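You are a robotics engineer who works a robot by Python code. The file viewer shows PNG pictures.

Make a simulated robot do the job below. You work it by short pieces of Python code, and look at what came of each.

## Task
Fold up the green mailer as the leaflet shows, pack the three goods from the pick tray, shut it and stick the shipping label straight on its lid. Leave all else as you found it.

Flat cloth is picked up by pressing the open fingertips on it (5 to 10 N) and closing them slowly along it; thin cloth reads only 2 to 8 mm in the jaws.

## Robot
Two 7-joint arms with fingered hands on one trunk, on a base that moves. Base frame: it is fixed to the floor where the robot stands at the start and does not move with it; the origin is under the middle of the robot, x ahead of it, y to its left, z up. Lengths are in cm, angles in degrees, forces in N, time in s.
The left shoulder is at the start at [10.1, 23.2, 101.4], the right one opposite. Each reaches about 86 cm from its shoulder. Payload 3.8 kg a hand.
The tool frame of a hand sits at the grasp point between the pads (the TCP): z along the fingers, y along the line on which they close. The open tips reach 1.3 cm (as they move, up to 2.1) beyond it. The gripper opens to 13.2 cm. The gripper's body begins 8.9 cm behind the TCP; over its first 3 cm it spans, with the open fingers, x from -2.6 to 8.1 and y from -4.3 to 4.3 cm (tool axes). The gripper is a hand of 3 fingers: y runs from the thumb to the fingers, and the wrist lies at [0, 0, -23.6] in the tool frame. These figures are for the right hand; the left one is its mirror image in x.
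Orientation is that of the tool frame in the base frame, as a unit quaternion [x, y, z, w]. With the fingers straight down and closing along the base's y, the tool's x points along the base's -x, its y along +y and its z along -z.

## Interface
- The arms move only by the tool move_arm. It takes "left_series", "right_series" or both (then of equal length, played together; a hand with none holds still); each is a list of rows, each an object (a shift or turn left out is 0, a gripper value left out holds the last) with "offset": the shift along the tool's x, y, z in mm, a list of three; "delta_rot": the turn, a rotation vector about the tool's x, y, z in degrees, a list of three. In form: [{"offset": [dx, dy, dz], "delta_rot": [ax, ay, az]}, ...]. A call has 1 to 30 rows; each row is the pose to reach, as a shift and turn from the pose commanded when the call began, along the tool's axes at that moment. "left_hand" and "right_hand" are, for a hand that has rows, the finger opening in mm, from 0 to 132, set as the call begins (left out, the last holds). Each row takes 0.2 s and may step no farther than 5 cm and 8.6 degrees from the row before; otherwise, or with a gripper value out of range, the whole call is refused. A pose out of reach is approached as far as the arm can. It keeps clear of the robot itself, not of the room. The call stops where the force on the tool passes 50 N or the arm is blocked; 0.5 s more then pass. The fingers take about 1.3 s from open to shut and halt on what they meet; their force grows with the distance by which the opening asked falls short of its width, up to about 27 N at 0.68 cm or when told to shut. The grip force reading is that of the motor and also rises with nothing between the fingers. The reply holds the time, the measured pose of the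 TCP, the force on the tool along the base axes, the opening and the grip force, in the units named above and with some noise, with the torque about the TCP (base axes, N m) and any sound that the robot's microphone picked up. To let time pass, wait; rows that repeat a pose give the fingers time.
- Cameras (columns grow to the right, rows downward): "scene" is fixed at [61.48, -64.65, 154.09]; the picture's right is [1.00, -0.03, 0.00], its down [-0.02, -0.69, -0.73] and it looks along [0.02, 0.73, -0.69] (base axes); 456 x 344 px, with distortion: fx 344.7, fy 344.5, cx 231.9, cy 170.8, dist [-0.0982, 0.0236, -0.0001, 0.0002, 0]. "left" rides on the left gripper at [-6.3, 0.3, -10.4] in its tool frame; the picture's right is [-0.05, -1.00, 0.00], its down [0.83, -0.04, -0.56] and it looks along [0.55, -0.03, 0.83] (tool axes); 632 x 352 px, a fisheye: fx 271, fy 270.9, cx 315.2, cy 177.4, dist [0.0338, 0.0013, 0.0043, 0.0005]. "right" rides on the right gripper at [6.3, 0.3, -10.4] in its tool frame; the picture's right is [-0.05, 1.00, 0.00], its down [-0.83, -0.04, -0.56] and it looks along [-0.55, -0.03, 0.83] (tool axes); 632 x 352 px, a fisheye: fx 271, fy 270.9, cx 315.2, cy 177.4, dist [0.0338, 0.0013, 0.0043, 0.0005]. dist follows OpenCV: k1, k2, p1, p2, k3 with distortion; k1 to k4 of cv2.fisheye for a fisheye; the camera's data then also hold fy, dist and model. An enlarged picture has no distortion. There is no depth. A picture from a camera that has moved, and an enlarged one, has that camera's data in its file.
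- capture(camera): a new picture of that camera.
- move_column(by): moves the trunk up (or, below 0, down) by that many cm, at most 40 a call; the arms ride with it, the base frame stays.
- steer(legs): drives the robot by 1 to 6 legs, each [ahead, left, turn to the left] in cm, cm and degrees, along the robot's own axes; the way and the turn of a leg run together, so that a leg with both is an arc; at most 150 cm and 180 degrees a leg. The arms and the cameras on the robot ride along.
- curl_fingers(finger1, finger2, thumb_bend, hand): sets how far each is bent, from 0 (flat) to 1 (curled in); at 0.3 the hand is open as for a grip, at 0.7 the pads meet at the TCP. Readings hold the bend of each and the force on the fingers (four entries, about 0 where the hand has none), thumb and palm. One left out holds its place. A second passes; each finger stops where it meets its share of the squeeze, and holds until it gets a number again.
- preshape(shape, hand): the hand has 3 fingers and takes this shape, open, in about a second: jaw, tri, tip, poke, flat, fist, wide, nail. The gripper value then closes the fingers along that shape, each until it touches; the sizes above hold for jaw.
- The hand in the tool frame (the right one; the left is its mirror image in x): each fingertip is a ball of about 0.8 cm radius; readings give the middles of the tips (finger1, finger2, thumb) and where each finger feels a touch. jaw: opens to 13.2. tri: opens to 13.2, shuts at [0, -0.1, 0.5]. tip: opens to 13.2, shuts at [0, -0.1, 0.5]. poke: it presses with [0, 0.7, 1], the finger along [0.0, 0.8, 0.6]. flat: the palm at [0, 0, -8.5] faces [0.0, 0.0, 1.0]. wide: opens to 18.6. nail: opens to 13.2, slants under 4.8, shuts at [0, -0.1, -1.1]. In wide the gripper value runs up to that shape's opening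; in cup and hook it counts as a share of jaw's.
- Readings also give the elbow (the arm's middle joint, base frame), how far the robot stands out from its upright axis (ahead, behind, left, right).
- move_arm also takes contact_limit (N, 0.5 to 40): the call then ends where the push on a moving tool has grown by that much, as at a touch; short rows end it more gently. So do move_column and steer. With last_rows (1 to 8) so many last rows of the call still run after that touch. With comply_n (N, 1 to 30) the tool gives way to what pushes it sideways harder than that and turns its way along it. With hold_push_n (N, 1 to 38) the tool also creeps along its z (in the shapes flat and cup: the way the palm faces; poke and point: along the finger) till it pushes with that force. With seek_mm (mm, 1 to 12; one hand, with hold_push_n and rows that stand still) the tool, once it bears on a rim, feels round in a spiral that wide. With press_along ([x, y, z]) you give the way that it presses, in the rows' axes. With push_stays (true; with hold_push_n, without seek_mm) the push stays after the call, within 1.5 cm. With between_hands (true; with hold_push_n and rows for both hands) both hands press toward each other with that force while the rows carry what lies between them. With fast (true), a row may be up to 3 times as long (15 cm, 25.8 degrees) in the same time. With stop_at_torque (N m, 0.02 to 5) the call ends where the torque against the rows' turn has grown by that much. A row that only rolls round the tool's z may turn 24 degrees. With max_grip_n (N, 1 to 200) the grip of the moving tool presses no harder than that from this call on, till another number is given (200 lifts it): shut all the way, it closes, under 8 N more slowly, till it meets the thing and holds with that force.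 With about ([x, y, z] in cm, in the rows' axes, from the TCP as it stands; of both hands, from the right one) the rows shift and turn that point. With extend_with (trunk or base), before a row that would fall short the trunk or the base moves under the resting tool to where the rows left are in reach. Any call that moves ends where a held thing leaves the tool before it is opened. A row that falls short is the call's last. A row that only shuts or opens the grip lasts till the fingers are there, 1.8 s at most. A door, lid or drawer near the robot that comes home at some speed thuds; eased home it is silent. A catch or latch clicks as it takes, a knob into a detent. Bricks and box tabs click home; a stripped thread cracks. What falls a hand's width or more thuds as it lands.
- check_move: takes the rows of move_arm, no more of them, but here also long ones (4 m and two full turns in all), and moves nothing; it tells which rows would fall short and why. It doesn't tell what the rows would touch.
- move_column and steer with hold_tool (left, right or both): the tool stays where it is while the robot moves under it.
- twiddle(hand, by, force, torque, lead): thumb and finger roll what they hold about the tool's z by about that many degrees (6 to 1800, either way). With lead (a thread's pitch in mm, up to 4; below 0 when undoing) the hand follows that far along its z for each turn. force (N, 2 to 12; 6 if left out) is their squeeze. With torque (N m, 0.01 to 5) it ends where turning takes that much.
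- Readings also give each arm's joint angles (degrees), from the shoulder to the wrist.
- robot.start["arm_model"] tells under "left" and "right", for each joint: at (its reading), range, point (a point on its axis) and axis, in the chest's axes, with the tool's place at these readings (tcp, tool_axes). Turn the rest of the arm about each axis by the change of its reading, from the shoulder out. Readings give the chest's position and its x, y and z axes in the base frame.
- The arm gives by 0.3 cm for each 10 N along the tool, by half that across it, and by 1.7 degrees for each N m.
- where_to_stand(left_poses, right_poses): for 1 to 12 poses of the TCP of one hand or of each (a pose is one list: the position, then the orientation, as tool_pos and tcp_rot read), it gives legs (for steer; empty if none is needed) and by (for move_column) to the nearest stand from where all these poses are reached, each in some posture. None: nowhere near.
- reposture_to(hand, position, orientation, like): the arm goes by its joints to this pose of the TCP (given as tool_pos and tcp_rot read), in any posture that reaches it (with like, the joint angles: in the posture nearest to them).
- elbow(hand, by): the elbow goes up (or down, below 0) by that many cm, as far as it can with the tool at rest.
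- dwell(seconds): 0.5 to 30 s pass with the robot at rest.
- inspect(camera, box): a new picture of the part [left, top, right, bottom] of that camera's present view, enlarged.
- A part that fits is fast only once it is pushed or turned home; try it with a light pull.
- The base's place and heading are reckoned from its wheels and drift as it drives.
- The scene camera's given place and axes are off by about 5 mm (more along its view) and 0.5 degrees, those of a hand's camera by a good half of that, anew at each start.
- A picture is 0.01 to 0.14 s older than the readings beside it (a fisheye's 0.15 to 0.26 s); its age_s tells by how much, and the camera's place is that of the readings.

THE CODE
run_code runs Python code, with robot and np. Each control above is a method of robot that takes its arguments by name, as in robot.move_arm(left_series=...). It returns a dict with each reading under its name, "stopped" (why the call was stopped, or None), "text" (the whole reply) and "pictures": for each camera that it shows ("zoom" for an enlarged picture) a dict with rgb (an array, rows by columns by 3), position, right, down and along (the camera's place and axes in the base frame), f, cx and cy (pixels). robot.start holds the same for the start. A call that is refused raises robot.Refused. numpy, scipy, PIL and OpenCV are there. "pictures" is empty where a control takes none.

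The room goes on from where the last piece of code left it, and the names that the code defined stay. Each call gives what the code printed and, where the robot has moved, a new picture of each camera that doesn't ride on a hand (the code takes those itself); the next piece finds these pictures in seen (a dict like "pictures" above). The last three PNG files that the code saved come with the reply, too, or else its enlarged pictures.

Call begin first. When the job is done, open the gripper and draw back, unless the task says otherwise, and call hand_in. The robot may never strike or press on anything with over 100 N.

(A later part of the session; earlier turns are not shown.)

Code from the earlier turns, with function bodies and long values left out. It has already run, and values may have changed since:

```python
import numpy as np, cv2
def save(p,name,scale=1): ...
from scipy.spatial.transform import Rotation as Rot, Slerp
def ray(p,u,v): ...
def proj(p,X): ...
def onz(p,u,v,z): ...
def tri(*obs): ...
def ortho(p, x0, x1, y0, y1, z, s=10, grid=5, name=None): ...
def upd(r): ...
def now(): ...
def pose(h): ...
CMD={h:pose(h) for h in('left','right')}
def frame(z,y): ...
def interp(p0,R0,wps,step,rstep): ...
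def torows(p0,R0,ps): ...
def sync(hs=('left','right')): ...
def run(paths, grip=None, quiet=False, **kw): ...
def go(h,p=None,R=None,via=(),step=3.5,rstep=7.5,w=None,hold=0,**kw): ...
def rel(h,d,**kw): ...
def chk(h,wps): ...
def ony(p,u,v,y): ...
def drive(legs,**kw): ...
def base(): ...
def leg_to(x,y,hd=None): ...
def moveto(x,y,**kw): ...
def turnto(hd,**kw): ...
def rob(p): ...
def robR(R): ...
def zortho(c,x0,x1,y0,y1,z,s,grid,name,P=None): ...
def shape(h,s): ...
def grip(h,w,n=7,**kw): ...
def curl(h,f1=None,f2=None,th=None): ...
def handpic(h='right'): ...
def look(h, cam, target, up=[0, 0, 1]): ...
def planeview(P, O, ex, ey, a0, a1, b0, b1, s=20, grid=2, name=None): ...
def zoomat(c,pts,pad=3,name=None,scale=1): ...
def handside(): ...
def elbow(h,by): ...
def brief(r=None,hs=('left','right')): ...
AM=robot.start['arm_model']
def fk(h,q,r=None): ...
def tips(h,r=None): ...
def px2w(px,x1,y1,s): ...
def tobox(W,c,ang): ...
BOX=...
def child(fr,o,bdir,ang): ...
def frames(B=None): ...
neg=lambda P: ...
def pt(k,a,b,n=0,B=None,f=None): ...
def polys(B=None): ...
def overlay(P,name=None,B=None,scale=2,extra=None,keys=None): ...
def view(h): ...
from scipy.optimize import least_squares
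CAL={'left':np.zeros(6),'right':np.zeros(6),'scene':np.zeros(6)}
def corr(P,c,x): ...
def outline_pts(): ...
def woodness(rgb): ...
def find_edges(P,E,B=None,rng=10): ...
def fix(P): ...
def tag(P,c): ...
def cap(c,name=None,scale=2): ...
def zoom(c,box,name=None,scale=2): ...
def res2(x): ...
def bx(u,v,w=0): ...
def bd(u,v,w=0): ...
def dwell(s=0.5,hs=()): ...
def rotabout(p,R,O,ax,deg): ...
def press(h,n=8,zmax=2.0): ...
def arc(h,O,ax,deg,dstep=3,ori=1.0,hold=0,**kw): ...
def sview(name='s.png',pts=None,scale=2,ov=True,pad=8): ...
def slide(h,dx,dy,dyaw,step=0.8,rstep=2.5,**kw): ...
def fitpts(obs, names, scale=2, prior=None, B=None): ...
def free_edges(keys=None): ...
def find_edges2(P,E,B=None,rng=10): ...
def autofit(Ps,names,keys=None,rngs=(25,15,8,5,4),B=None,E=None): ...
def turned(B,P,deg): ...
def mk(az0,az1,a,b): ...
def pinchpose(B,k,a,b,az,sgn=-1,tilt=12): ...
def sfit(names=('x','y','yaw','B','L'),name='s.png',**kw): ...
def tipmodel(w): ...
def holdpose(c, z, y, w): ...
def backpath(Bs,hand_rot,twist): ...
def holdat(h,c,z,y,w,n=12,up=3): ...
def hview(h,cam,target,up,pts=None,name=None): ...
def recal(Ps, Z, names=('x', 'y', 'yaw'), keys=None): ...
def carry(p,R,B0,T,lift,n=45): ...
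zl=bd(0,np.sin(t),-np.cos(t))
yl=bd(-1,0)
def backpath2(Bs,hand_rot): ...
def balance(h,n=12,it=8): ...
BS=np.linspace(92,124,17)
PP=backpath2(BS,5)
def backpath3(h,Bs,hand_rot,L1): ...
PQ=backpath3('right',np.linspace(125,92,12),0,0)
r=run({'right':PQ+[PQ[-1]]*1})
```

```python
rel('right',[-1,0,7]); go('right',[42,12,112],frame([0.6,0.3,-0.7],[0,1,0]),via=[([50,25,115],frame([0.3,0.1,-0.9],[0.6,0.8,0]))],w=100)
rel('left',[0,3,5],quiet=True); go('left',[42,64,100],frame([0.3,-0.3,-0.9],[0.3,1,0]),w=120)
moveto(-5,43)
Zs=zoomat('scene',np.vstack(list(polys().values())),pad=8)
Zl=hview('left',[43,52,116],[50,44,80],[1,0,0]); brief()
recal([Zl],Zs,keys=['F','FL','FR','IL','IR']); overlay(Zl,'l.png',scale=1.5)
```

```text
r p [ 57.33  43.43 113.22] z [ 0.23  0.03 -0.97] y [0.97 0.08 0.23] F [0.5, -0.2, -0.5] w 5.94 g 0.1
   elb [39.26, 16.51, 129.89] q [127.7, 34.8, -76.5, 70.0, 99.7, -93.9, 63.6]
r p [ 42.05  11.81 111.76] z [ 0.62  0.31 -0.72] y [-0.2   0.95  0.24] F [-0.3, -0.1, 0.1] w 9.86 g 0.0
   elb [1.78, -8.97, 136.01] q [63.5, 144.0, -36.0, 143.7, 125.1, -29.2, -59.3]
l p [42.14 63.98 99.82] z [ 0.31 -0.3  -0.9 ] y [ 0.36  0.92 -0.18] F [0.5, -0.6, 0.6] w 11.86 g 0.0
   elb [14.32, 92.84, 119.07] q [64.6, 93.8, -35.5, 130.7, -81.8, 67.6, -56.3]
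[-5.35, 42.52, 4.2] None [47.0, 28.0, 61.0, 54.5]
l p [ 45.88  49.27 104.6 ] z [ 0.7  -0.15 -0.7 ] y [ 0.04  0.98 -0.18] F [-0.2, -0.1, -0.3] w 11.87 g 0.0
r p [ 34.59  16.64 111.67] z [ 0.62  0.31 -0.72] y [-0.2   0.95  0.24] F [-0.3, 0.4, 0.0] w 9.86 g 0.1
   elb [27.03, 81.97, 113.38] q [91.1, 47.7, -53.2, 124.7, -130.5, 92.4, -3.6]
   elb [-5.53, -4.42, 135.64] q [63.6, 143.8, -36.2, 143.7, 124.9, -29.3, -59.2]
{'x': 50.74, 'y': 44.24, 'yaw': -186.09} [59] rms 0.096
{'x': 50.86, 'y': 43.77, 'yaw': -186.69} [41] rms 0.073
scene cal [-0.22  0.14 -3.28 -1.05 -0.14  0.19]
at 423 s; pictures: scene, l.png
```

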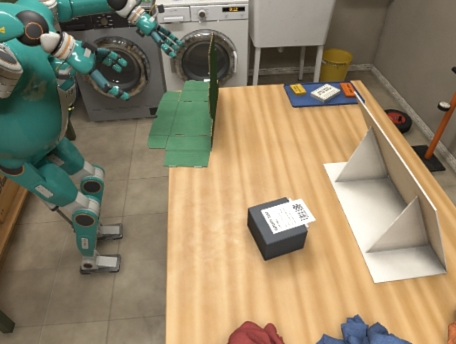

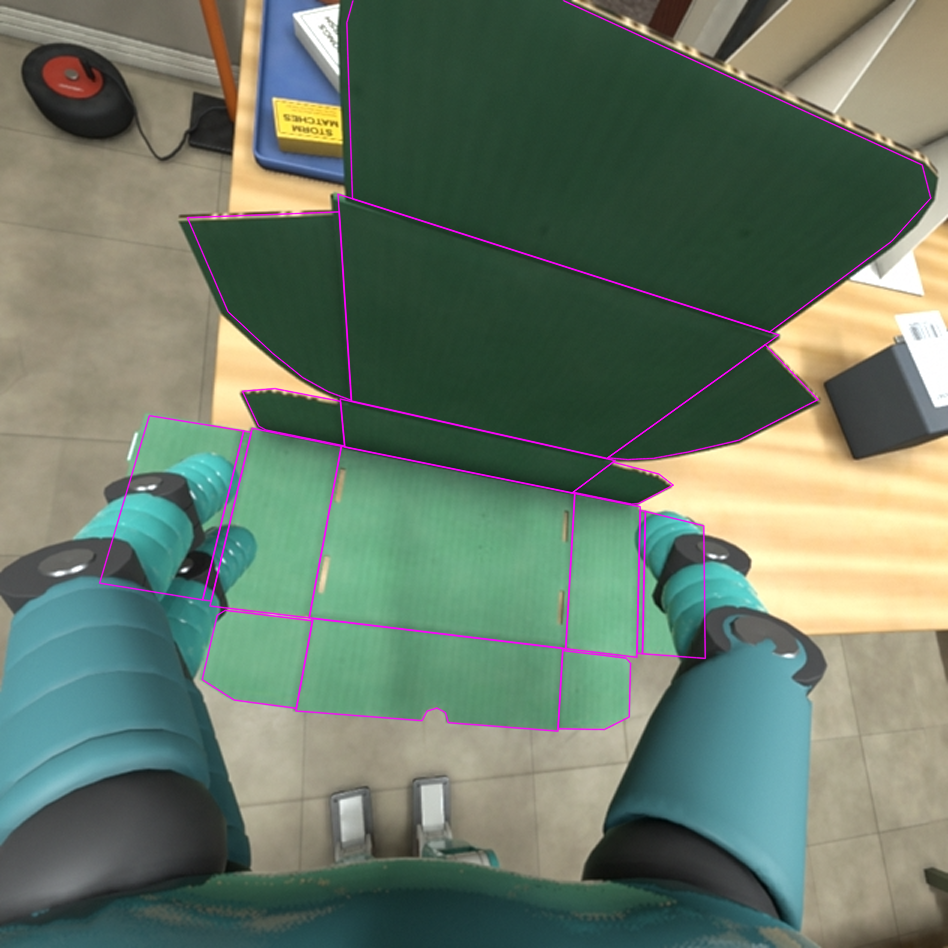

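```python
CAL['scene']=np.array([-0.22,0.14,-2.98,-1.0,0.15,0.19]); BOX.update(x=50.8,y=44.0,yaw=-186.4,B=89,L=1)
t=np.radians(8); zl=bd(-np.sin(t),0,-np.cos(t)); yl=bd(0,-1)
go('left',bx(7,0,14),frame(zl,yl),w=125)
holdat('left',bx(4.0,0,1.0),zl,yl,125,n=8,up=4); balance('left',18); print(tips('left'))
def frontpose(th,v=3.2,b=6.0,az=22,gap=0.0):
    f=frames({**BOX,'F':th}); el=np.radians(np.interp(th,[0,35,126],[-3,2,45])); a=np.radians(az)
    z=bd(-np.cos(el)*np.cos(a),-np.cos(el)*np.sin(a),-np.sin(el)); R=frame(z,bd(np.sin(a),-np.cos(a)))
    c=pt('F',-v,b,-(0.9+gap),f=f); return c-R.apply([-1.2,0.8,0.5]),R
p0,R0_=frontpose(0,gap=0.7); print(p0,R0_.as_matrix())
chk('right',[([30,20,100],frame([0.8,0.3,-0.4],[0,1,0])),(p0+[-5,-4,8],R0_),(p0+[-5,-1,0],R0_),(p0,R0_)]+[frontpose(t) for t in(20,40,60,80,100,126)])
```

```text
l p [43.95 44.67 94.09] z [ 0.13 -0.02 -0.99] y [ 0.11  0.99 -0.  ] F [-0.6, 0.7, -0.4] w 12.26 g 0.1
   elb [30.25, 72.23, 111.7] q [95.1, 30.4, -59.4, 92.0, -104.7, 98.9, -22.8]
l p [47.38 44.19 81.7 ] z [ 0.13 -0.   -0.99] y [0.11 0.99 0.01] F [-0.9, 0.9, 3.0] w 12.46 g 0.1
   elb [29.37, 70.44, 106.48] q [87.7, 24.3, -67.6, 78.3, -113.8, 86.0, -30.4]
[0.1, 0.1, 0.0, 0.0, 3.3, 0.1]
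left hold [0.0, 7.8, 0.0, 0.1, 7.3, 0.1] [-1.4, 1.2, 15.1]
[[49.39 51.02 81.31]
 [47.08 51.35 80.92]
 [46.55 37.04 81.11]]
[36.54 41.47 77.28] [[ 0.05 -0.27  0.96]
 [ 0.01  0.96  0.27]
 [-1.   -0.    0.05]]
right hand would fall short: row 1, 2, 3, 4, 5, 6, 7, 8, 9, 10 (row 1: joint 2, 4 at its end (1 is at the shoulder); short by 13.0 cm and 22.0 degrees; another posture of the arm reaches the last pose; with extend_with the robot looks for a place from which the rows are in reach)
right fingertips at the last pose, as now bent (base frame): [[42.4, 45.7, 83.7], [44.0, 46.2, 85.4], [46.3, 34.7, 84.6]]
at 433 s; pictures: scene
```

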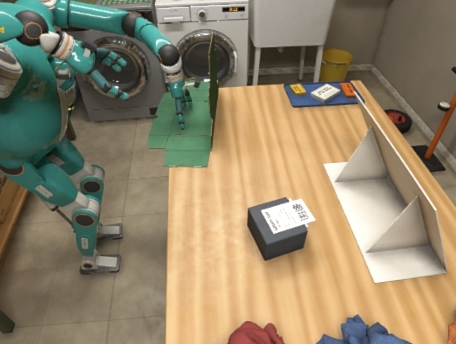

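```python
Ra=frame([0.5,0.5,-0.6],[-0.5,0.8,0.2])
tail=[(p0+[-5,-1,0],R0_),(p0,R0_)]+[frontpose(t) for t in(20,40,60,80,100,126)]
chk('right',[([36,14,98],Ra),([32,28,85],frame([0.75,0.55,-0.3],[-0.5,0.8,0]))]+tail)
```

```text
right hand would fall short: row 2, 3, 4, 5, 6, 7, 8, 9, 10 (row 2: joint 4 at its end (1 is at the shoulder); short by 15.4 cm and 21.0 degrees; another posture of the arm reaches the last pose; with extend_with the robot looks for a place from which the rows are in reach)
right fingertips at the last pose, as now bent (base frame): [[42.4, 45.7, 83.7], [44.0, 46.2, 85.4], [46.3, 34.7, 84.6]]
at 433 s; pictures: scene
```

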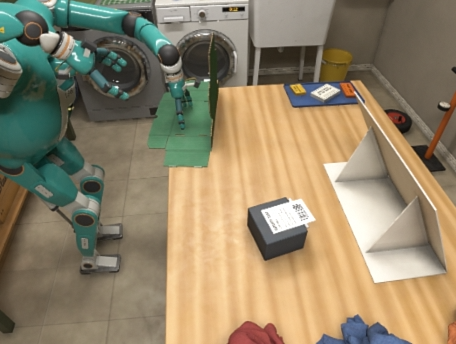

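```python
def ik(h,p,R,q0,w=0.02,r=None):
    lim=np.array(AM[h]['range']); q0=np.clip(np.array(q0,float),lim[:,0]+1,lim[:,1]-1)
    def res(q):
        P,Q,pts=fk(h,q,r); return np.r_[P-p,np.degrees((Q*R.inv()).as_rotvec())*0.3,(q-q0)*w*0.1]
    s=least_squares(res,q0,bounds=(lim[:,0],lim[:,1]),max_nfev=60); return s.x,np.linalg.norm(s.fun[:6])
def iks(h,p,R,n=14,seed=0,r=None):
    rg=np.random.default_rng(seed); lim=np.array(AM[h]['range']); out=[]
    for i in range(n):
        q,e=ik(h,p,R,rg.uniform(lim[:,0],lim[:,1])*0.7,r=r)
        if e<0.2:
            mg=np.minimum(q-lim[:,0],lim[:,1]-q).min(); out.append((mg,q,fk(h,q,r)[2][3]))
    out.sort(key=lambda o:-o[0])
    for mg,q,e in out: print(round(mg),q.round(0),'elbow',e.round(0))
    return out
o=iks('right',p0,R0_); print(); o2=iks('right',*frontpose(126)); print(); o3=iks('right',np.array([34,10,95.]),frame([0.8,0.4,-0.4],[-0.4,0.9,0]))
```

```text
42 [ 23.  28. -68. 102. -83. -63.  14.] elbow [ 7.  7. 85.]
42 [ 32.  31. -78. 102. -77. -73.  16.] elbow [11.  7. 86.]
33 [   0.   10.  -39.  101. -112.  -31.   20.] elbow [-7. 15. 83.]
26 [  -5.    3.  -32.  101. -128.  -23.   30.] elbow [-10.  18.  83.]
24 [  -6.    1.  -30.  101.   47.   21. -146.] elbow [-10.  19.  83.]
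8 [-13. -15. -17. 101. -25.  17. -86.] elbow [-13.  27.  86.]
6 [-13. -17. -16. 101. -30.  18. -81.] elbow [-13.  28.  86.]
1 [-15. -22. -12. 100. -48.  21. -67.] elbow [-14.  31.  87.]
0 [-15. -23. -11. 100. 130. -22. 115.] elbow [-14.  31.  87.]
0 [-15. -23. -11. 100. -50.  22. -66.] elbow [-14.  31.  87.]
0 [-15. -23. -11. 100. -51.  22. -65.] elbow [-14.  31.  87.]

21 [ 32.   7. -25. 123.  -5. -92. -67.] elbow [12. 19. 84.]
20 [ 38.  18. -32. 124.   1. -93. -54.] elbow [16. 14. 86.]
19 [ 61.  42. -59. 125.  16. -87. -18.] elbow [26.  6. 98.]
19 [ 69.  46. -69. 125.  19. -84.  -9.] elbow [ 28.   6. 102.]
10 [ 114.   43. -119.  125. -154.   66. -146.] elbow [ 34.  14. 122.]
2 [  64.   44.  -63.  125. -162.   86.  165.] elbow [27.  6. 99.]
1 [ 23. -22.  -9. 123. -20. -85. -98.] elbow [ 4. 32. 85.]
0 [  59.   41.  -57.  125. -164.   87.  160.] elbow [26.  6. 97.]
0 [  59.   41.  -58.  125. -164.   87.  160.] elbow [26.  6. 97.]
0 [  59.   41.  -57.  125. -164.   87.  160.] elbow [26.  6. 97.]
0 [  59.   41.  -58.  125. -164.   87.  160.] elbow [26.  6. 97.]
0 [  23.  -23.   -8.  123.  -20.  -84. -100.] elbow [ 4. 33. 85.]

4 [-50.  75.  35. 140.  22.  -8. -39.] elbow [-10. -12. 115.]
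3 [-32.  55.  33. 141.  71. -28. -95.] elbow [-14.  -9. 104.]
3 [ -26.   48.   34.  141. -106.   38.   79.] elbow [-14.  -7.  99.]
2 [ -22.   42.   35.  142. -106.   45.   76.] elbow [-14.  -5.  96.]
2 [ -14.   31.   39.  142.   74.  -58. -109.] elbow [-12.  -0.  91.]
2 [ -13.   31.   39.  142. -106.   59.   71.] elbow [-12.  -0.  90.]
2 [  -8.   24.   43.  142. -107.   69.   68.] elbow [-10.   3.  87.]
1 [  12.    6.   57.  143.   69.  -97. -122.] elbow [-0. 13. 82.]
1 [  23.  128.  -66.  143.  103.   43. -106.] elbow [  5.  -8. 132.]
0 [  24.   -1.   66.  144. -115.  109.   53.] elbow [ 5. 18. 82.]
0 [  24.  128.  -67.  144.  103.   43. -106.] elbow [  5.  -8. 132.]
0 [  47.  127.  -86.  144.  102.   36. -109.] elbow [  2.  -9. 130.]
at 433 s; pictures: none, as the robot has not moved
```

```python
W1=[(np.array([38,10,100.]),frame([0.35,0.6,-0.7],[-0.4,0.8,0.45])),(np.array([33,12,84.]),frame([0.55,0.7,-0.4],[-0.75,0.6,0.1])),(np.array([29,24,76.]),frame([0.8,0.55,-0.05],[-0.55,0.8,0])),(p0+[-6,-3,-1],R0_)]
chk('right',W1+tail)
```

```text
right hand would fall short: row 2, 3, 4, 5, 6, 7, 8, 9, 10, 11, 12 (row 2: joint 3, 5, 7 at its end (1 is at the shoulder); short by 6.8 cm and 16.0 degrees; another posture of the arm reaches the last pose; with extend_with the robot looks for a place from which the rows are in reach)
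right fingertips at the last pose, as now bent (base frame): [[42.4, 45.7, 83.7], [44.0, 46.2, 85.4], [46.3, 34.7, 84.6]]
at 433 s; pictures: scene
```

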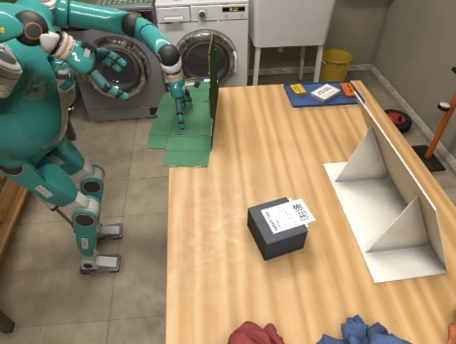

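```python
def jpath(h,qs,show=4):
    q0=np.array(now()[h+'_joint angles']); out=[]
    for q in qs:
        q=np.array(q,float); n=int(np.ceil(np.abs(q-q0).max()/4))
        for i in range(1,n+1):
            P,Q,pts=fk(h,q0+(q-q0)*i/n); out.append((P,Q))
            if show and (len(out)%show==0 or i==n): print(P.round(0),'z',Q.as_matrix()[:,2].round(1),'wrist',pts[5].round(0),'elb',pts[3].round(0))
        q0=q
    return out
qa,e=ik('right',np.array([32,8,82.]),frame([0.7,-0.45,-0.55],[0.5,0.85,0]),[35,50,-60,95,10,-70,-20]); print(qa,e)
qb,e=ik('right',np.array([30,24,76.]),frame([0.98,-0.1,-0.1],[0.1,1,0]),[23,28,-68,102,-70,-63,14]); print(qb,e)
qc,e=ik('right',p0+[-6,-3,-1],R0_,qb); print(qc,e)
JP=jpath('right',[qa,qb,qc]); chk('right',JP[::4]+[JP[-1]]+tail)
```

```text
[ -2.65  44.88 -21.93 144.   -25.53 -92.26 -14.53] 0.014570281756068532
[  6.87  41.61 -63.73 117.65 -78.79 -79.69  13.04] 0.0002934541766603141
[ 17.94  33.03 -73.52 106.21 -89.5  -69.12  16.97] 0.0004621021404532075
[ 34.  16. 105.] z [ 0.5  0.3 -0.8] wrist [ 23.  10. 125.] elb [ -0.  -7. 134.]
[ 35.  16. 100.] z [ 0.4  0.2 -0.9] wrist [ 24.  11. 120.] elb [  4.  -9. 130.]
[35. 16. 95.] z [ 0.4  0.2 -0.9] wrist [ 25.  12. 116.] elb [  8. -11. 126.]
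[36. 16. 91.] z [ 0.5  0.1 -0.9] wrist [ 25.  13. 112.] elb [ 10. -12. 120.]
[37. 16. 88.] z [ 0.5  0.1 -0.8] wrist [ 24.  14. 107.] elb [ 10. -12. 114.]
[37. 16. 85.] z [ 0.6  0.1 -0.8] wrist [ 23.  15. 104.] elb [  9. -12. 108.]
[37. 15. 84.] z [ 0.7 -0.  -0.7] wrist [ 21.  16. 101.] elb [  7. -10. 102.]
[36. 13. 83.] z [ 0.7 -0.2 -0.6] wrist [19. 17. 98.] elb [ 3. -8. 97.]
[34. 10. 82.] z [ 0.7 -0.3 -0.6] wrist [17. 18. 96.] elb [-2. -5. 93.]
[32.  8. 82.] z [ 0.7 -0.5 -0.6] wrist [15. 19. 95.] elb [-4. -4. 91.]
[33.  9. 81.] z [ 0.7 -0.5 -0.5] wrist [15. 20. 92.] elb [-4. -3. 91.]
[33. 12. 79.] z [ 0.8 -0.4 -0.4] wrist [14. 23. 87.] elb [-3. -2. 90.]
[32. 18. 77.] z [ 0.9 -0.3 -0.2] wrist [11. 25. 83.] elb [-2. -2. 89.]
[30. 24. 76.] z [ 1.  -0.1 -0.1] wrist [ 7. 26. 78.] elb [-1. -1. 88.]
[31. 38. 76.] z [1.  0.3 0.1] wrist [ 8. 32. 75.] elb [ 4.  4. 85.]
right hand would fall short: row 19 (row 19: the arm would meet the robot's body; short by 2.0 cm and 4.0 degrees; another posture of the arm reaches the last pose; with extend_with the robot looks for a place from which the rows are in reach)
right fingertips at the last pose, as now bent (base frame): [[42.4, 45.7, 83.7], [44.0, 46.2, 85.4], [46.3, 34.7, 84.6]]
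at 433 s; pictures: scene
```

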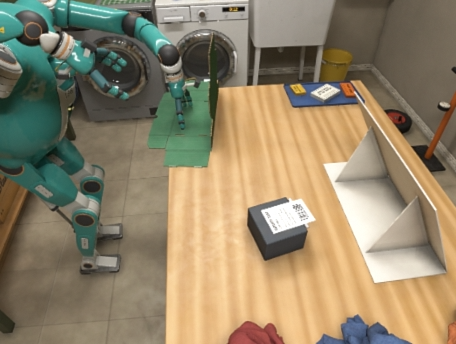

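```python
qb,e=ik('right',np.array([33,22,75.]),frame([0.98,-0.0,-0.1],[0.0,1,0]),qb); print(qb,e)
JP=jpath('right',[qa,qb],show=0)
JP=[(p-[2*np.sin(np.pi*i/len(JP)),0,0],R) for i,(p,R) in enumerate(JP)]
rc=chk('right',JP[::4]+[JP[-1],(p0+[0,0,-2],R0_),(p0,R0_)]+tail[2:])
if 'every row' in rc['text']:
    grip('right',2,n=10,quiet=True)
    run({'right':JP}); go('right',p0+[0,0,-2],R0_,step=2); print(now()['right_fingertips'])
    Z=sview()
```

```text
[  9.68  48.57 -62.43 115.59 -76.22 -72.63  20.06] 0.00024601289352023565
right hand would fall short: row 4, 5, 6, 7, 8, 9, 10, 11, 12, 13, 14, 15, 16, 17, 18, 19, 20, 21, 22 (row 4: joint 2, 4 at its end (1 is at the shoulder); short by 3.5 cm and 4.0 degrees; another posture of the arm reaches the last pose; with extend_with the robot looks for a place from which the rows are in reach)
right fingertips at the last pose, as now bent (base frame): [[42.4, 45.7, 83.7], [44.0, 46.2, 85.4], [46.3, 34.7, 84.6]]
at 433 s; pictures: scene
```

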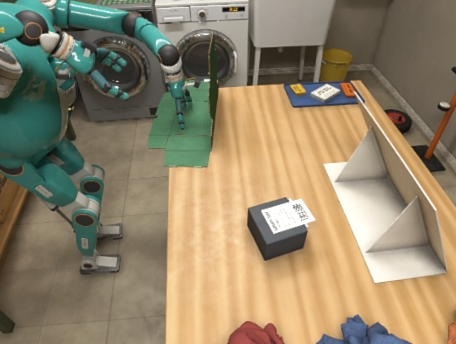

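```python
JP=jpath('right',[qa,qb],show=0)
rc=chk('right',JP[::4]+[JP[-1],(p0+[0,0,-2],R0_),(p0,R0_)]+tail[2:])
if 'every row' in rc['text']:
    grip('right',2,n=10,quiet=True)
    run({'right':JP}); go('right',p0+[0,0,-2],R0_,step=2); print(now()['right_fingertips'])
    Z=sview()
```

```text
right hand would fall short: row 13 (row 13: the arm would meet the robot's body; short by 1.6 cm and 4.0 degrees; another posture of the arm reaches the last pose; with extend_with the robot looks for a place from which the rows are in reach)
right fingertips at the last pose, as now bent (base frame): [[42.4, 45.7, 83.7], [44.0, 46.2, 85.4], [46.3, 34.7, 84.6]]
at 433 s; pictures: scene
```

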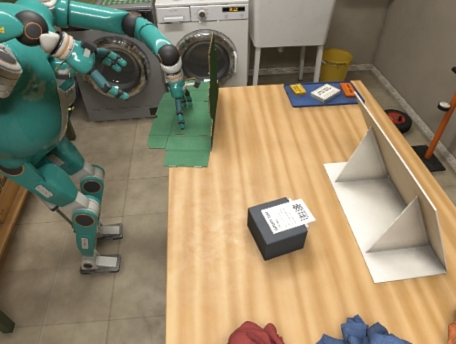

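```python
qb,e=ik('right',np.array([36,20,75.5]),frame([0.98,0.1,-0.1],[-0.1,1,0]),[20,55,-65,112,-70,-70,20]); print(qb,e)
JP=jpath('right',[qa,qb],show=0)
rc=chk('right',JP[::4]+[JP[-1],(p0+[0,0,-2],R0_),(p0,R0_)]+tail[2:])
if 'every row' in rc['text']:
    grip('right',2,n=10,quiet=True)
    run({'right':JP}); go('right',p0+[0,0,-2],R0_,step=2); print(now()['right_fingertips'])
    Z=sview()
```

```text
[ 16.53  57.67 -66.46 115.09 -73.09 -69.34  27.8 ] 0.00021814856698369162
right hand would fall short: row 15, 17, 18, 19, 20, 21, 22 (row 15: the arm would meet the robot's body; short by 18.7 cm and 12.0 degrees; another posture of the arm reaches the last pose; with extend_with the robot looks for a place from which the rows are in reach)
right fingertips at the last pose, as now bent (base frame): [[42.4, 45.7, 83.7], [44.0, 46.2, 85.4], [46.3, 34.7, 84.6]]
at 433 s; pictures: scene
```

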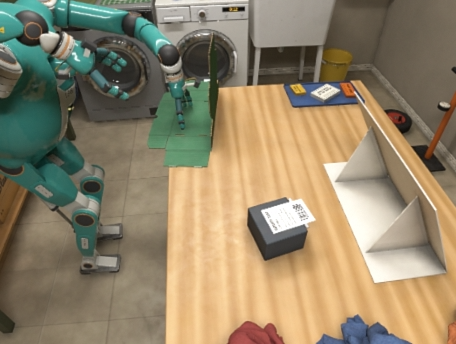

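```python
grip('right',2,n=10,quiet=True)
JP=jpath('right',[qa],show=0); run({'right':JP}); print(now()['right_fingertips'])
for az in(22,32):
    p0,R0_=frontpose(0,gap=0.7,az=az)
    chk('right',[([35,14,77],frame([0.9,-0.2,-0.3],[0.2,1,0])),([36,26,75.5],frame([0.98,0.1,-0.1],[-0.1,1,0])),(p0+[0,0,-2],R0_),(p0,R0_)]+[frontpose(t,az=az) for t in(20,40,60,80,100,126)])
```

```text
r p [31.99  7.98 81.97] z [ 0.7  -0.45 -0.55] y [ 0.53  0.85 -0.02] F [0.4, 0.2, -0.3] w 0.0 g 27.1
   elb [-7.37, 0.6, 88.27] q [-6.3, 34.4, -15.6, 143.9, -27.8, -87.0, -25.0]
[[1.18, 0.06, 0.38], [-1.19, 0.11, 0.43], [0.07, -0.14, 0.24]]
every row is in reach
right fingertips at the last pose, as now bent (base frame): [[43.8, 40.2, 83.8], [45.5, 40.7, 85.5], [44.6, 40.2, 84.8]]
every row is in reach
right fingertips at the last pose, as now bent (base frame): [[44.0, 40.0, 83.8], [45.6, 40.7, 85.5], [44.8, 40.1, 84.8]]
at 448 s; pictures: scene
```

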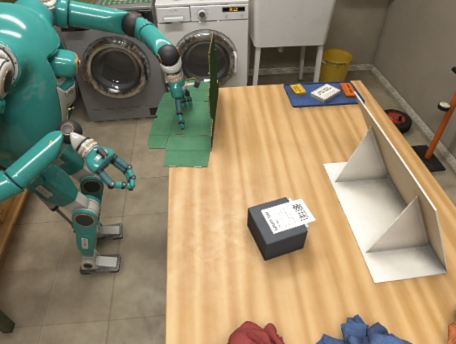

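```python
def frontpose(th,v=3.2,b=6.0,az=22,gap=0.0):
    f=frames({**BOX,'F':th}); el=np.radians(np.interp(th,[0,35,126],[-3,2,47])); a=np.radians(az)
    z=bd(-np.cos(el)*np.cos(a),-np.cos(el)*np.sin(a),-np.sin(el)); R=frame(z,bd(np.sin(a),-np.cos(a)))
    c=pt('F',-v,b,-(0.9+gap),f=f); return c-R.apply([-1.2,0.1,0.4]),R
p0,R0_=frontpose(0,gap=0.7)
go('right',p0+[0,0,-2],R0_,via=[([35,14,77],frame([0.9,-0.2,-0.3],[0.2,1,0])),([36,26,75.5],frame([0.98,0.1,-0.1],[-0.1,1,0]))],step=2.5,rstep=5)
go('right',p0,R0_,step=1)
r=run({'right':[frontpose(t) for t in list(range(0,31,3))+[30,30]]}); print(r['right_finger forces'],r['left_finger forces'])
BOX['F']=30; Z=sfit(('x','y','yaw','F'),rngs=(14,8,5,4),keys=['F','FL','FR','IL','IR'])
```

```text
r p [36.17 42.33 75.31] z [0.96 0.27 0.05] y [-0.27  0.96 -0.  ] F [-0.8, -0.8, -0.9] w 0.0 g 27.1
   elb [-1.93, 11.48, 82.61] q [8.9, 16.6, -50.3, 96.7, -101.7, -44.7, 18.6]
r p [36.21 42.21 77.25] z [0.96 0.27 0.05] y [-0.27  0.96  0.  ] F [0.1, 0.1, -0.4] w 0.0 g 27.2
   elb [-2.37, 11.71, 82.61] q [7.5, 16.6, -48.9, 101.4, -98.8, -42.4, 13.5]
r p [36.55 42.07 81.07] z [ 0.96  0.27 -0.02] y [-0.27  0.96 -0.  ] F [-0.7, 1.0, -6.7] w 0.0 g 27.8
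   elb [-4.26, 12.13, 82.98] q [4.0, 14.8, -44.8, 112.6, -82.4, -36.8, -7.4]
[0.1, 0.0, 0.1, 0.0, 0.0, 0.0] [0.0, 7.7, 0.1, 0.0, 5.9, 0.0]
{'x': 50.85, 'y': 43.94, 'yaw': -186.52, 'F': 27.5} [40] rms 0.078
at 458 s; pictures: scene, s.png
```

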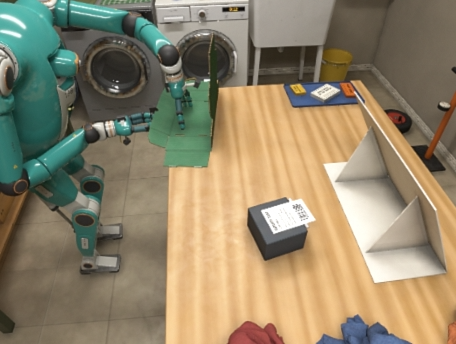

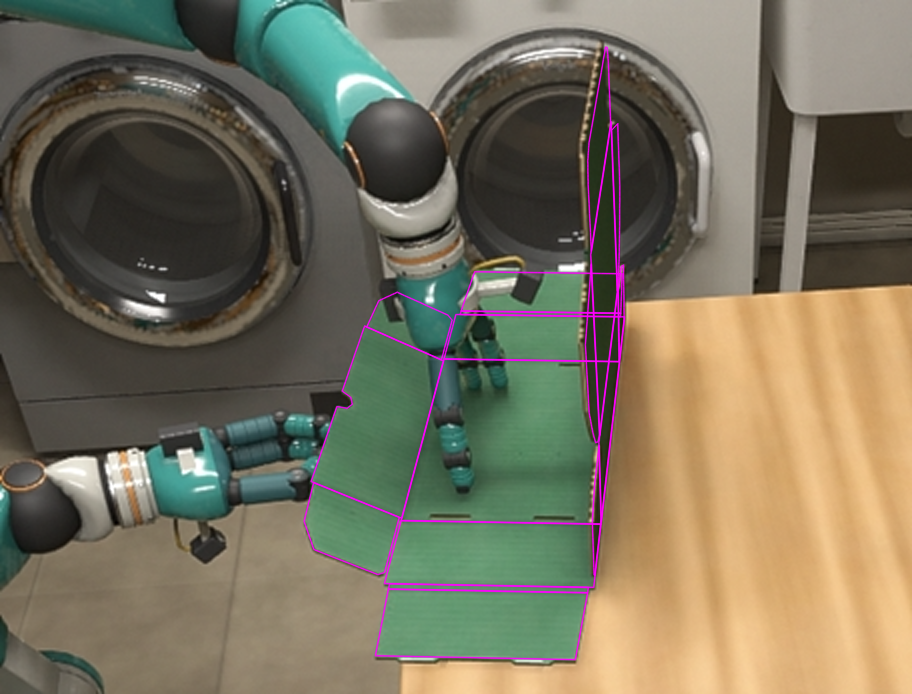

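```python
r=run({'right':[frontpose(t) for t in list(range(33,76,3))+[75]]}); print(r['right_finger forces'],r['left_finger forces'])
r=run({'right':[frontpose(t) for t in list(range(70,34,-5))+[35]]}); print(r['right_force'])
rel('left',[0,0,2],quiet=True)
holdat('left',bx(-0.2,0,1.0),bd(-np.sin(0.2),0,-np.cos(0.2)),yl,125,n=8,up=2); balance('left',26); print(tips('left'))
BOX['F']=48; Z=sfit(('x','y','yaw','F'),rngs=(14,8,5,4),keys=['F','FL','FR','IL','IR'])
```

```text
r p [39.32 41.68 84.66] z [ 0.89  0.25 -0.37] y [-0.27  0.96  0.  ] F [-3.5, -0.3, -1.5] w 0.0 g 27.1
   elb [2.6, 12.77, 82.56] q [16.0, 15.5, -41.7, 128.9, -31.7, -63.3, -49.0]
[0.0, 0.0, 0.0, 0.0, 0.0, 0.0] [0.0, 7.9, 0.1, 0.0, 5.8, 0.1]
r p [36.72 42.06 81.57] z [ 0.96  0.27 -0.04] y [-0.27  0.96 -0.  ] F [0.7, 0.5, 0.2] w 0.0 g 26.9
   elb [-5.27, 13.2, 82.75] q [2.6, 12.9, -42.9, 114.0, -79.3, -34.7, -12.4]
[0.7, 0.5, 0.2]
l p [51.54 43.89 81.74] z [ 0.2  -0.   -0.98] y [0.11 0.99 0.02] F [-0.6, 0.3, 2.5] w 12.53 g 0.0
   elb [30.04, 68.48, 107.01] q [89.8, 21.5, -68.4, 69.5, -115.5, 81.8, -34.9]
[0.1, 0.0, 0.0, 0.0, 2.3, 0.1]
left hold [0.0, 8.6, 0.1, 0.0, 11.4, 0.1] [-1.8, 1.7, 20.1]
[[53.55 50.85 81.61]
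 [51.18 51.02 81.07]
 [50.71 36.69 81.2 ]]
{'x': 50.94, 'y': 43.95, 'yaw': -186.7, 'F': 43.58} [45] rms 0.073
at 474 s; pictures: scene, s.png
```

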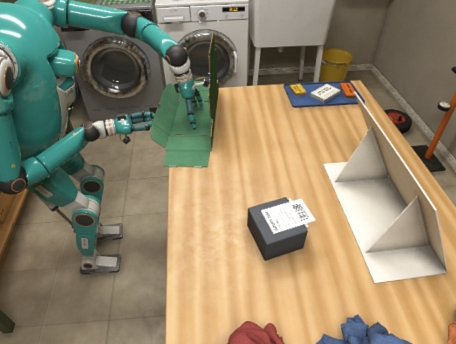

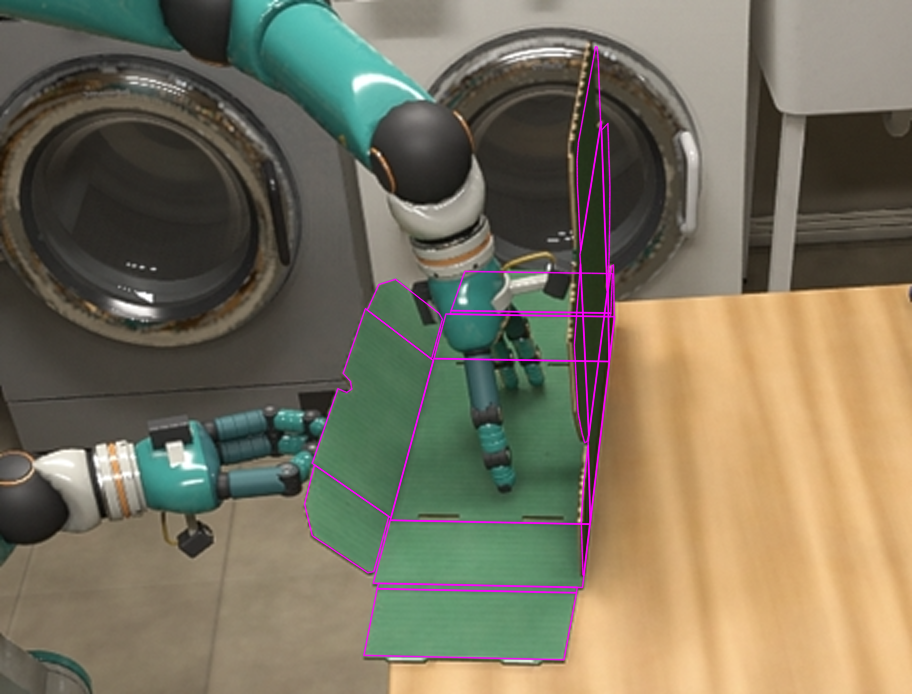

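```python
r=run({'right':[frontpose(t) for t in list(range(39,124,4))+[123,123]]}); print(r['right_finger forces'],r['left_finger forces'])
BOX['F']=120; Z=sfit(('x','y','yaw','F'),rngs=(14,8,5,4),keys=['F','FL','FR','IL','IR'],name='s0.png')
r=run({'right':[frontpose(t) for t in list(range(118,72,-5))+[73]]}); dwell(3)
BOX['F']=86; Z=sfit(('x','y','yaw','F'),rngs=(14,8,5,4),keys=['F','FL','FR','IL','IR'])
```

```text
r p [43.93 41.13 85.17] z [ 0.67  0.19 -0.72] y [-0.27  0.96 -0.01] F [-3.8, -0.5, 1.8] w 0.0 g 27.2
   elb [12.9, 18.34, 83.91] q [34.0, 8.3, -27.0, 123.2, -5.3, -93.8, -64.2]
[0.0, 0.0, 0.0, 0.0, 0.1, 0.0] [0.0, 8.8, 0.0, 0.1, 9.2, 0.1]
{'x': 50.92, 'y': 43.89, 'yaw': -186.65, 'F': 120.72} [35] rms 0.09
r p [39.31 41.7  84.48] z [ 0.9   0.24 -0.36] y [-0.26  0.96 -0.01] F [0.9, -0.3, 0.6] w 0.0 g 27.3
   elb [1.89, 13.4, 81.83] q [14.3, 13.9, -41.1, 128.1, -33.6, -61.4, -50.1]
{'x': 51.01, 'y': 43.92, 'yaw': -186.84, 'F': 86.85} [40] rms 0.081
at 488 s; pictures: scene, s0.png, s.png
```

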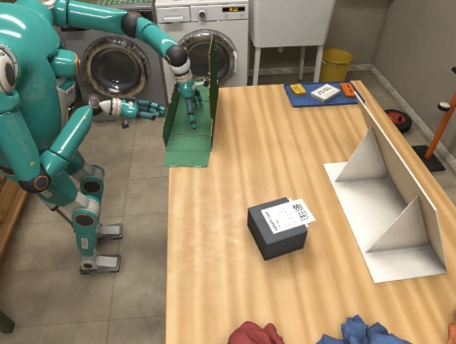

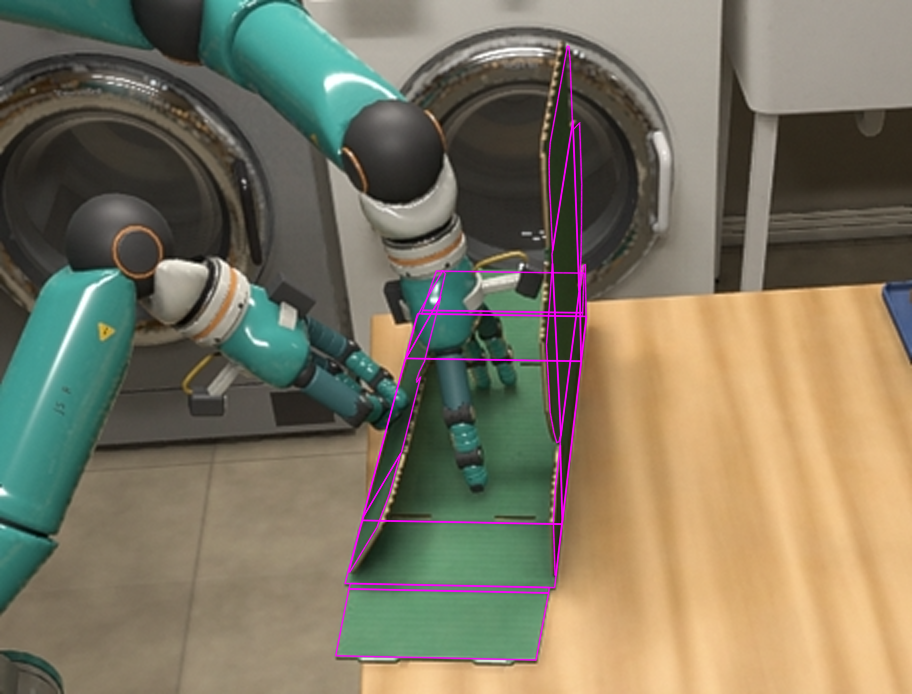

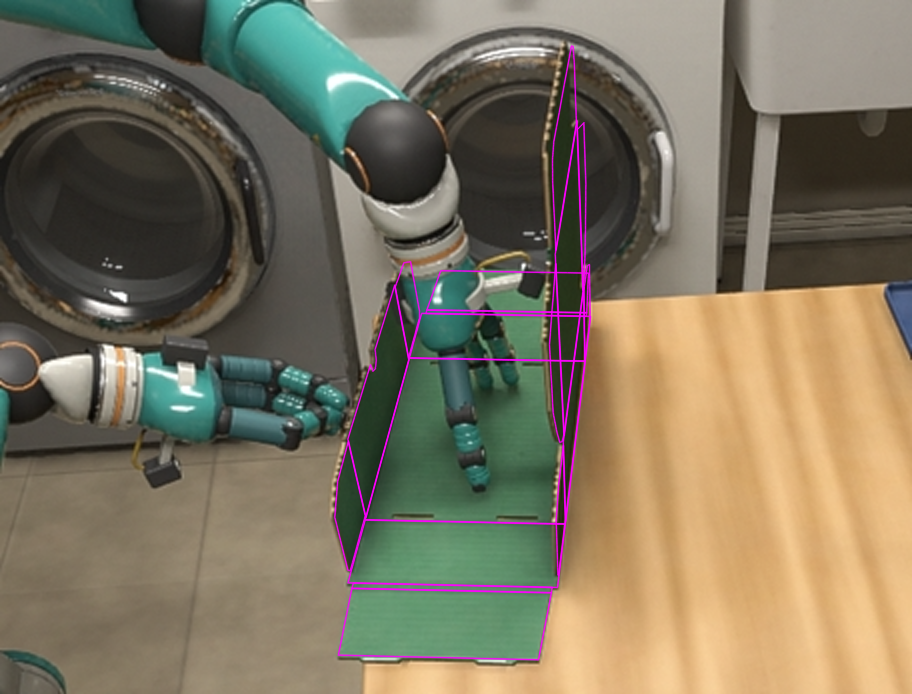

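```python
def earpose(k,th,h,el=35,e=6.0,hh=3.6,gap=0.0,yaw=0):
    sv=1 if k[1]=='L' else -1; f=frames({**BOX,k:th}); O,a,b,n=f[k]; up=np.sign(a[2])
    t=np.radians(el); z=Rot.from_euler('z',yaw,degrees=True).apply(bd(0,-sv*np.cos(t),-np.sin(t)))
    y=[0,0,1] if sv==1 else [0,0,-1]
    R=frame(z,y); T=R.apply([[1.2,0.1,0.4],[-1.2,0.1,0.4]])
    push=bd(-1,0) if k[0]=='F' else bd(1,0); j=int(np.argmax(T@push))
    c=O+a*up*hh+b*e-n*(0.9+gap); p=c-T[j]
    over=((p+T[1-j])-O)@n+0.9+gap
    if over>0: p=p-n*over
    return p,R
pe,Re=earpose('FL',0,'right',gap=1.5); print(pe)
qe,e=ik('right',pe+[-3,-6,8],Re,[80,60,-60,100,110,-60,-70]); print(qe,e)
qm,e=ik('right',np.array([35,30,91.]),frame([0.5,0.3,-0.8],[-0.3,0.9,0.2]),[45,45,-45,125,40,-80,-50]); print(qm,e)
JP=jpath('right',[qm,qe]); chk('right',JP[::3]+[JP[-1]])
```

```text
[37.42 27.74 83.71]
[ 54.28 102.99 -64.15 120.29 158.83 -36.61 -95.43] 0.002940732097553873
[  33.25   25.21   -6.23  144.     36.26 -115.    -54.57] 1.2731709166028224
[41. 38. 84.] z [ 0.8  0.2 -0.5] wrist [21. 33. 96.] elb [ 4. 12. 83.]
[41. 35. 85.] z [ 0.7  0.2 -0.6] wrist [ 24.  30. 100.] elb [ 7. 11. 83.]
[40. 33. 87.] z [ 0.6  0.3 -0.7] wrist [ 25.  27. 104.] elb [10. 10. 85.]
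[37. 31. 89.] z [ 0.5  0.3 -0.8] wrist [ 25.  24. 108.] elb [13.  9. 86.]
[36. 30. 91.] z [ 0.5  0.3 -0.8] wrist [ 25.  23. 110.] elb [14.  8. 87.]
[35. 32. 90.] z [ 0.4  0.4 -0.8] wrist [ 26.  23. 110.] elb [15.  6. 88.]
[31. 35. 88.] z [ 0.2  0.5 -0.9] wrist [ 27.  24. 109.] elb [17.  2. 91.]
[27. 35. 87.] z [-0.   0.5 -0.9] wrist [ 28.  24. 108.] elb [18. -2. 95.]
[24. 34. 86.] z [-0.3  0.5 -0.8] wrist [ 30.  22. 106.] elb [ 18.  -5. 100.]
[22. 32. 87.] z [-0.4  0.6 -0.7] wrist [ 31.  19. 105.] elb [ 17.  -7. 105.]
[23. 31. 89.] z [-0.4  0.7 -0.6] wrist [ 32.  15. 104.] elb [ 16.  -9. 110.]
[27. 28. 90.] z [-0.3  0.8 -0.6] wrist [ 33.  10. 104.] elb [ 14. -11. 115.]
[33. 24. 91.] z [ 0.   0.8 -0.6] wrist [ 32.   4. 105.] elb [ 11. -11. 119.]
[34. 22. 92.] z [ 0.1  0.8 -0.6] wrist [ 32.   3. 105.] elb [ 11. -12. 120.]
every row is in reach
right fingertips at the last pose, as now bent (base frame): [[33.1, 22.3, 91.6], [35.5, 22.0, 91.5], [34.3, 21.8, 91.4]]
at 490 s; pictures: scene
```

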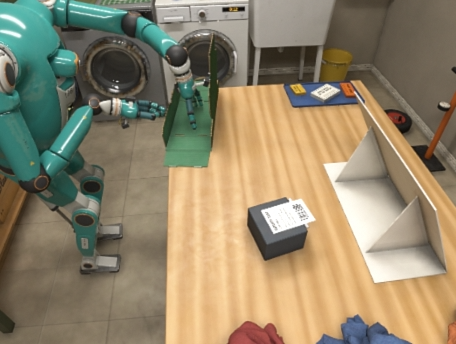

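```python
W=[(np.array([37.5,40,84.5]),CMD['right'][1]),(np.array([36,30,85.]),frame([0.6,0.3,-0.74],[-0.3,0.9,0.2])),(np.array([34,26,86.]),frame([0.2,0.55,-0.8],[-0.1,0.8,0.5])),(pe+[-3,-4,5],Re)]
rc=chk('right',W)
if 'every row' in rc['text']:
    go('right',*W[-1],via=W[:-1],step=2.5,rstep=5)
    rel('left',[-1,0,9]); moveto(2,43.5)
    Z=sfit(('x','y','yaw','F','B','L'),rngs=(8,5,4))
```

```text
right hand would fall short: row 2, 3 (row 2: the arm would meet the robot's body; short by 1.2 cm and 4.0 degrees; another posture of the arm reaches the last pose; with extend_with the robot looks for a place from which the rows are in reach)
right fingertips at the last pose, as now bent (base frame): [[33.1, 24.2, 88.5], [35.5, 24.0, 88.5], [34.3, 23.8, 88.4]]
at 492 s; pictures: scene
```

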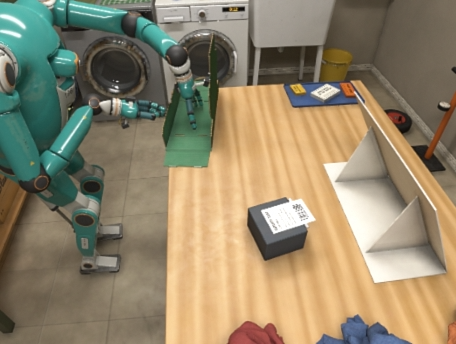

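```python
go('right',*W[0]); elbow('right',12)
rc=chk('right',W[1:])
if 'every row' in rc['text']:
    go('right',*W[-1],via=W[1:-1],step=2.5,rstep=5)
    rel('left',[-1,0,9]); moveto(2,43.5)
    Z=sfit(('x','y','yaw','F','B','L'),rngs=(8,5,4))
```

```text
r p [37.37 39.87 84.52] z [ 0.9   0.25 -0.36] y [-0.26  0.96 -0.01] F [0.2, -0.2, -0.3] w 0.0 g 27.1
   elb [-0.58, 11.53, 82.67] q [10.3, 16.5, -41.6, 131.9, -34.6, -60.6, -49.7]
elbow [23.48, 5.31, 94.95] [55.6, 42.1, -84.7, 132.9, -29.0, -92.2, 0.2] None
right hand would fall short: row 1 (row 1: the arm would meet the robot's body; short by 1.2 cm and 4.0 degrees; another posture of the arm reaches the last pose; with extend_with the robot looks for a place from which the rows are in reach)
right fingertips at the last pose, as now bent (base frame): [[33.1, 24.2, 88.5], [35.5, 24.0, 88.5], [34.3, 23.8, 88.4]]
at 498 s; pictures: scene
```

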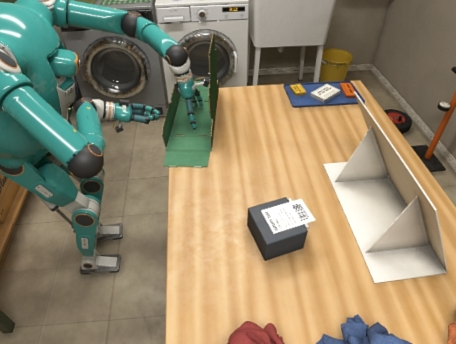

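```python
W=[(np.array([38,36,83.5]),frame([0.65,0.55,-0.52],[-0.5,0.8,0.2])),(np.array([37,29,84.]),frame([0.35,0.72,-0.6],[-0.3,0.7,0.6])),(pe+[-3,-4,5],Re)]
rc=chk('right',W)
if 'every row' in rc['text']:
    go('right',*W[-1],via=W[:-1],step=2.5,rstep=5)
    rel('left',[-1,0,9]); moveto(2,43.5)
    Z=sfit(('x','y','yaw','F','B','L'),rngs=(8,5,4))
```

```text
every row is in reach
right fingertips at the last pose, as now bent (base frame): [[33.1, 24.2, 88.5], [35.5, 24.0, 88.5], [34.3, 23.8, 88.4]]
r p [34.31 23.7  88.83] z [ 0.1   0.81 -0.58] y [0.07 0.57 0.82] F [0.9, 0.0, -0.2] w 0.0 g 26.6
   elb [15.86, -8.62, 123.94] q [115.1, 95.4, -137.0, 120.3, 3.5, 28.7, 57.2]
l p [50.64 43.98 89.91] z [ 0.2  -0.   -0.98] y [0.11 0.99 0.02] F [0.1, 0.9, 1.0] w 12.52 g 0.0
   elb [30.36, 69.61, 111.13] q [96.2, 25.7, -64.8, 76.9, -110.4, 89.9, -31.8]
[2.05, 43.32, 4.3] None [61.9, 28.0, 31.8, 60.4]
{'x': 50.9, 'y': 43.89, 'yaw': -186.57, 'F': 87.55, 'B': 94.95, 'L': -7.74} [57] rms 0.09
at 511 s; pictures: scene, s.png
```

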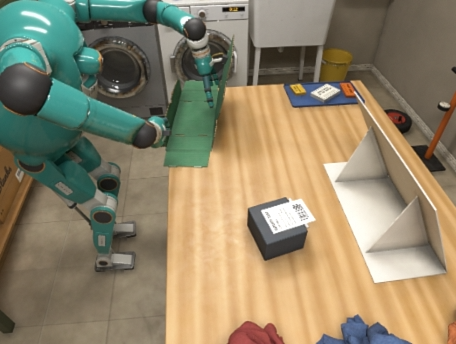

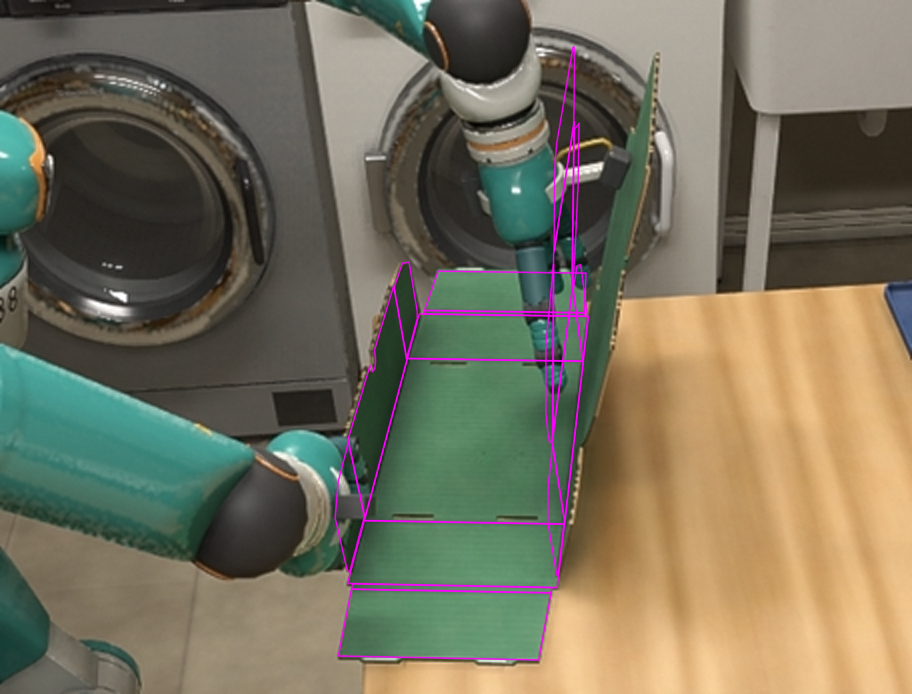

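```python
rel('left',[-8,0,1]); dwell(3)
BOX.update(B=88,L=0); Z=sfit(('x','y','yaw','F','B','L'),rngs=(15,8,5,4)); brief()
```

```text
l p [50.08 44.98 90.97] z [ 0.2  -0.   -0.98] y [0.11 0.99 0.02] F [0.3, -0.9, 0.0] w 12.52 g 0.1
   elb [37.69, 73.66, 110.49] q [94.1, 30.7, -64.3, 97.8, -109.4, 95.4, -17.2]
{'x': 50.92, 'y': 43.86, 'yaw': -186.69, 'F': 87.2, 'B': 79.84, 'L': -3.27} [93] rms 0.086
l p [50.08 44.98 90.96] z [ 0.2  -0.   -0.98] y [0.11 0.99 0.02] F [-0.7, -0.5, 0.7] w 12.52 g 0.0
r p [41.88 24.83 88.69] z [ 0.1   0.81 -0.58] y [0.07 0.57 0.82] F [0.1, 0.5, 0.5] w 0.0 g 27.1
   elb [37.69, 73.66, 110.49] q [94.1, 30.7, -64.3, 97.8, -109.4, 95.4, -17.2]
   elb [23.68, -7.54, 123.86] q [114.9, 95.3, -136.9, 120.3, 3.6, 28.7, 57.0]
at 518 s; pictures: scene, s.png
```

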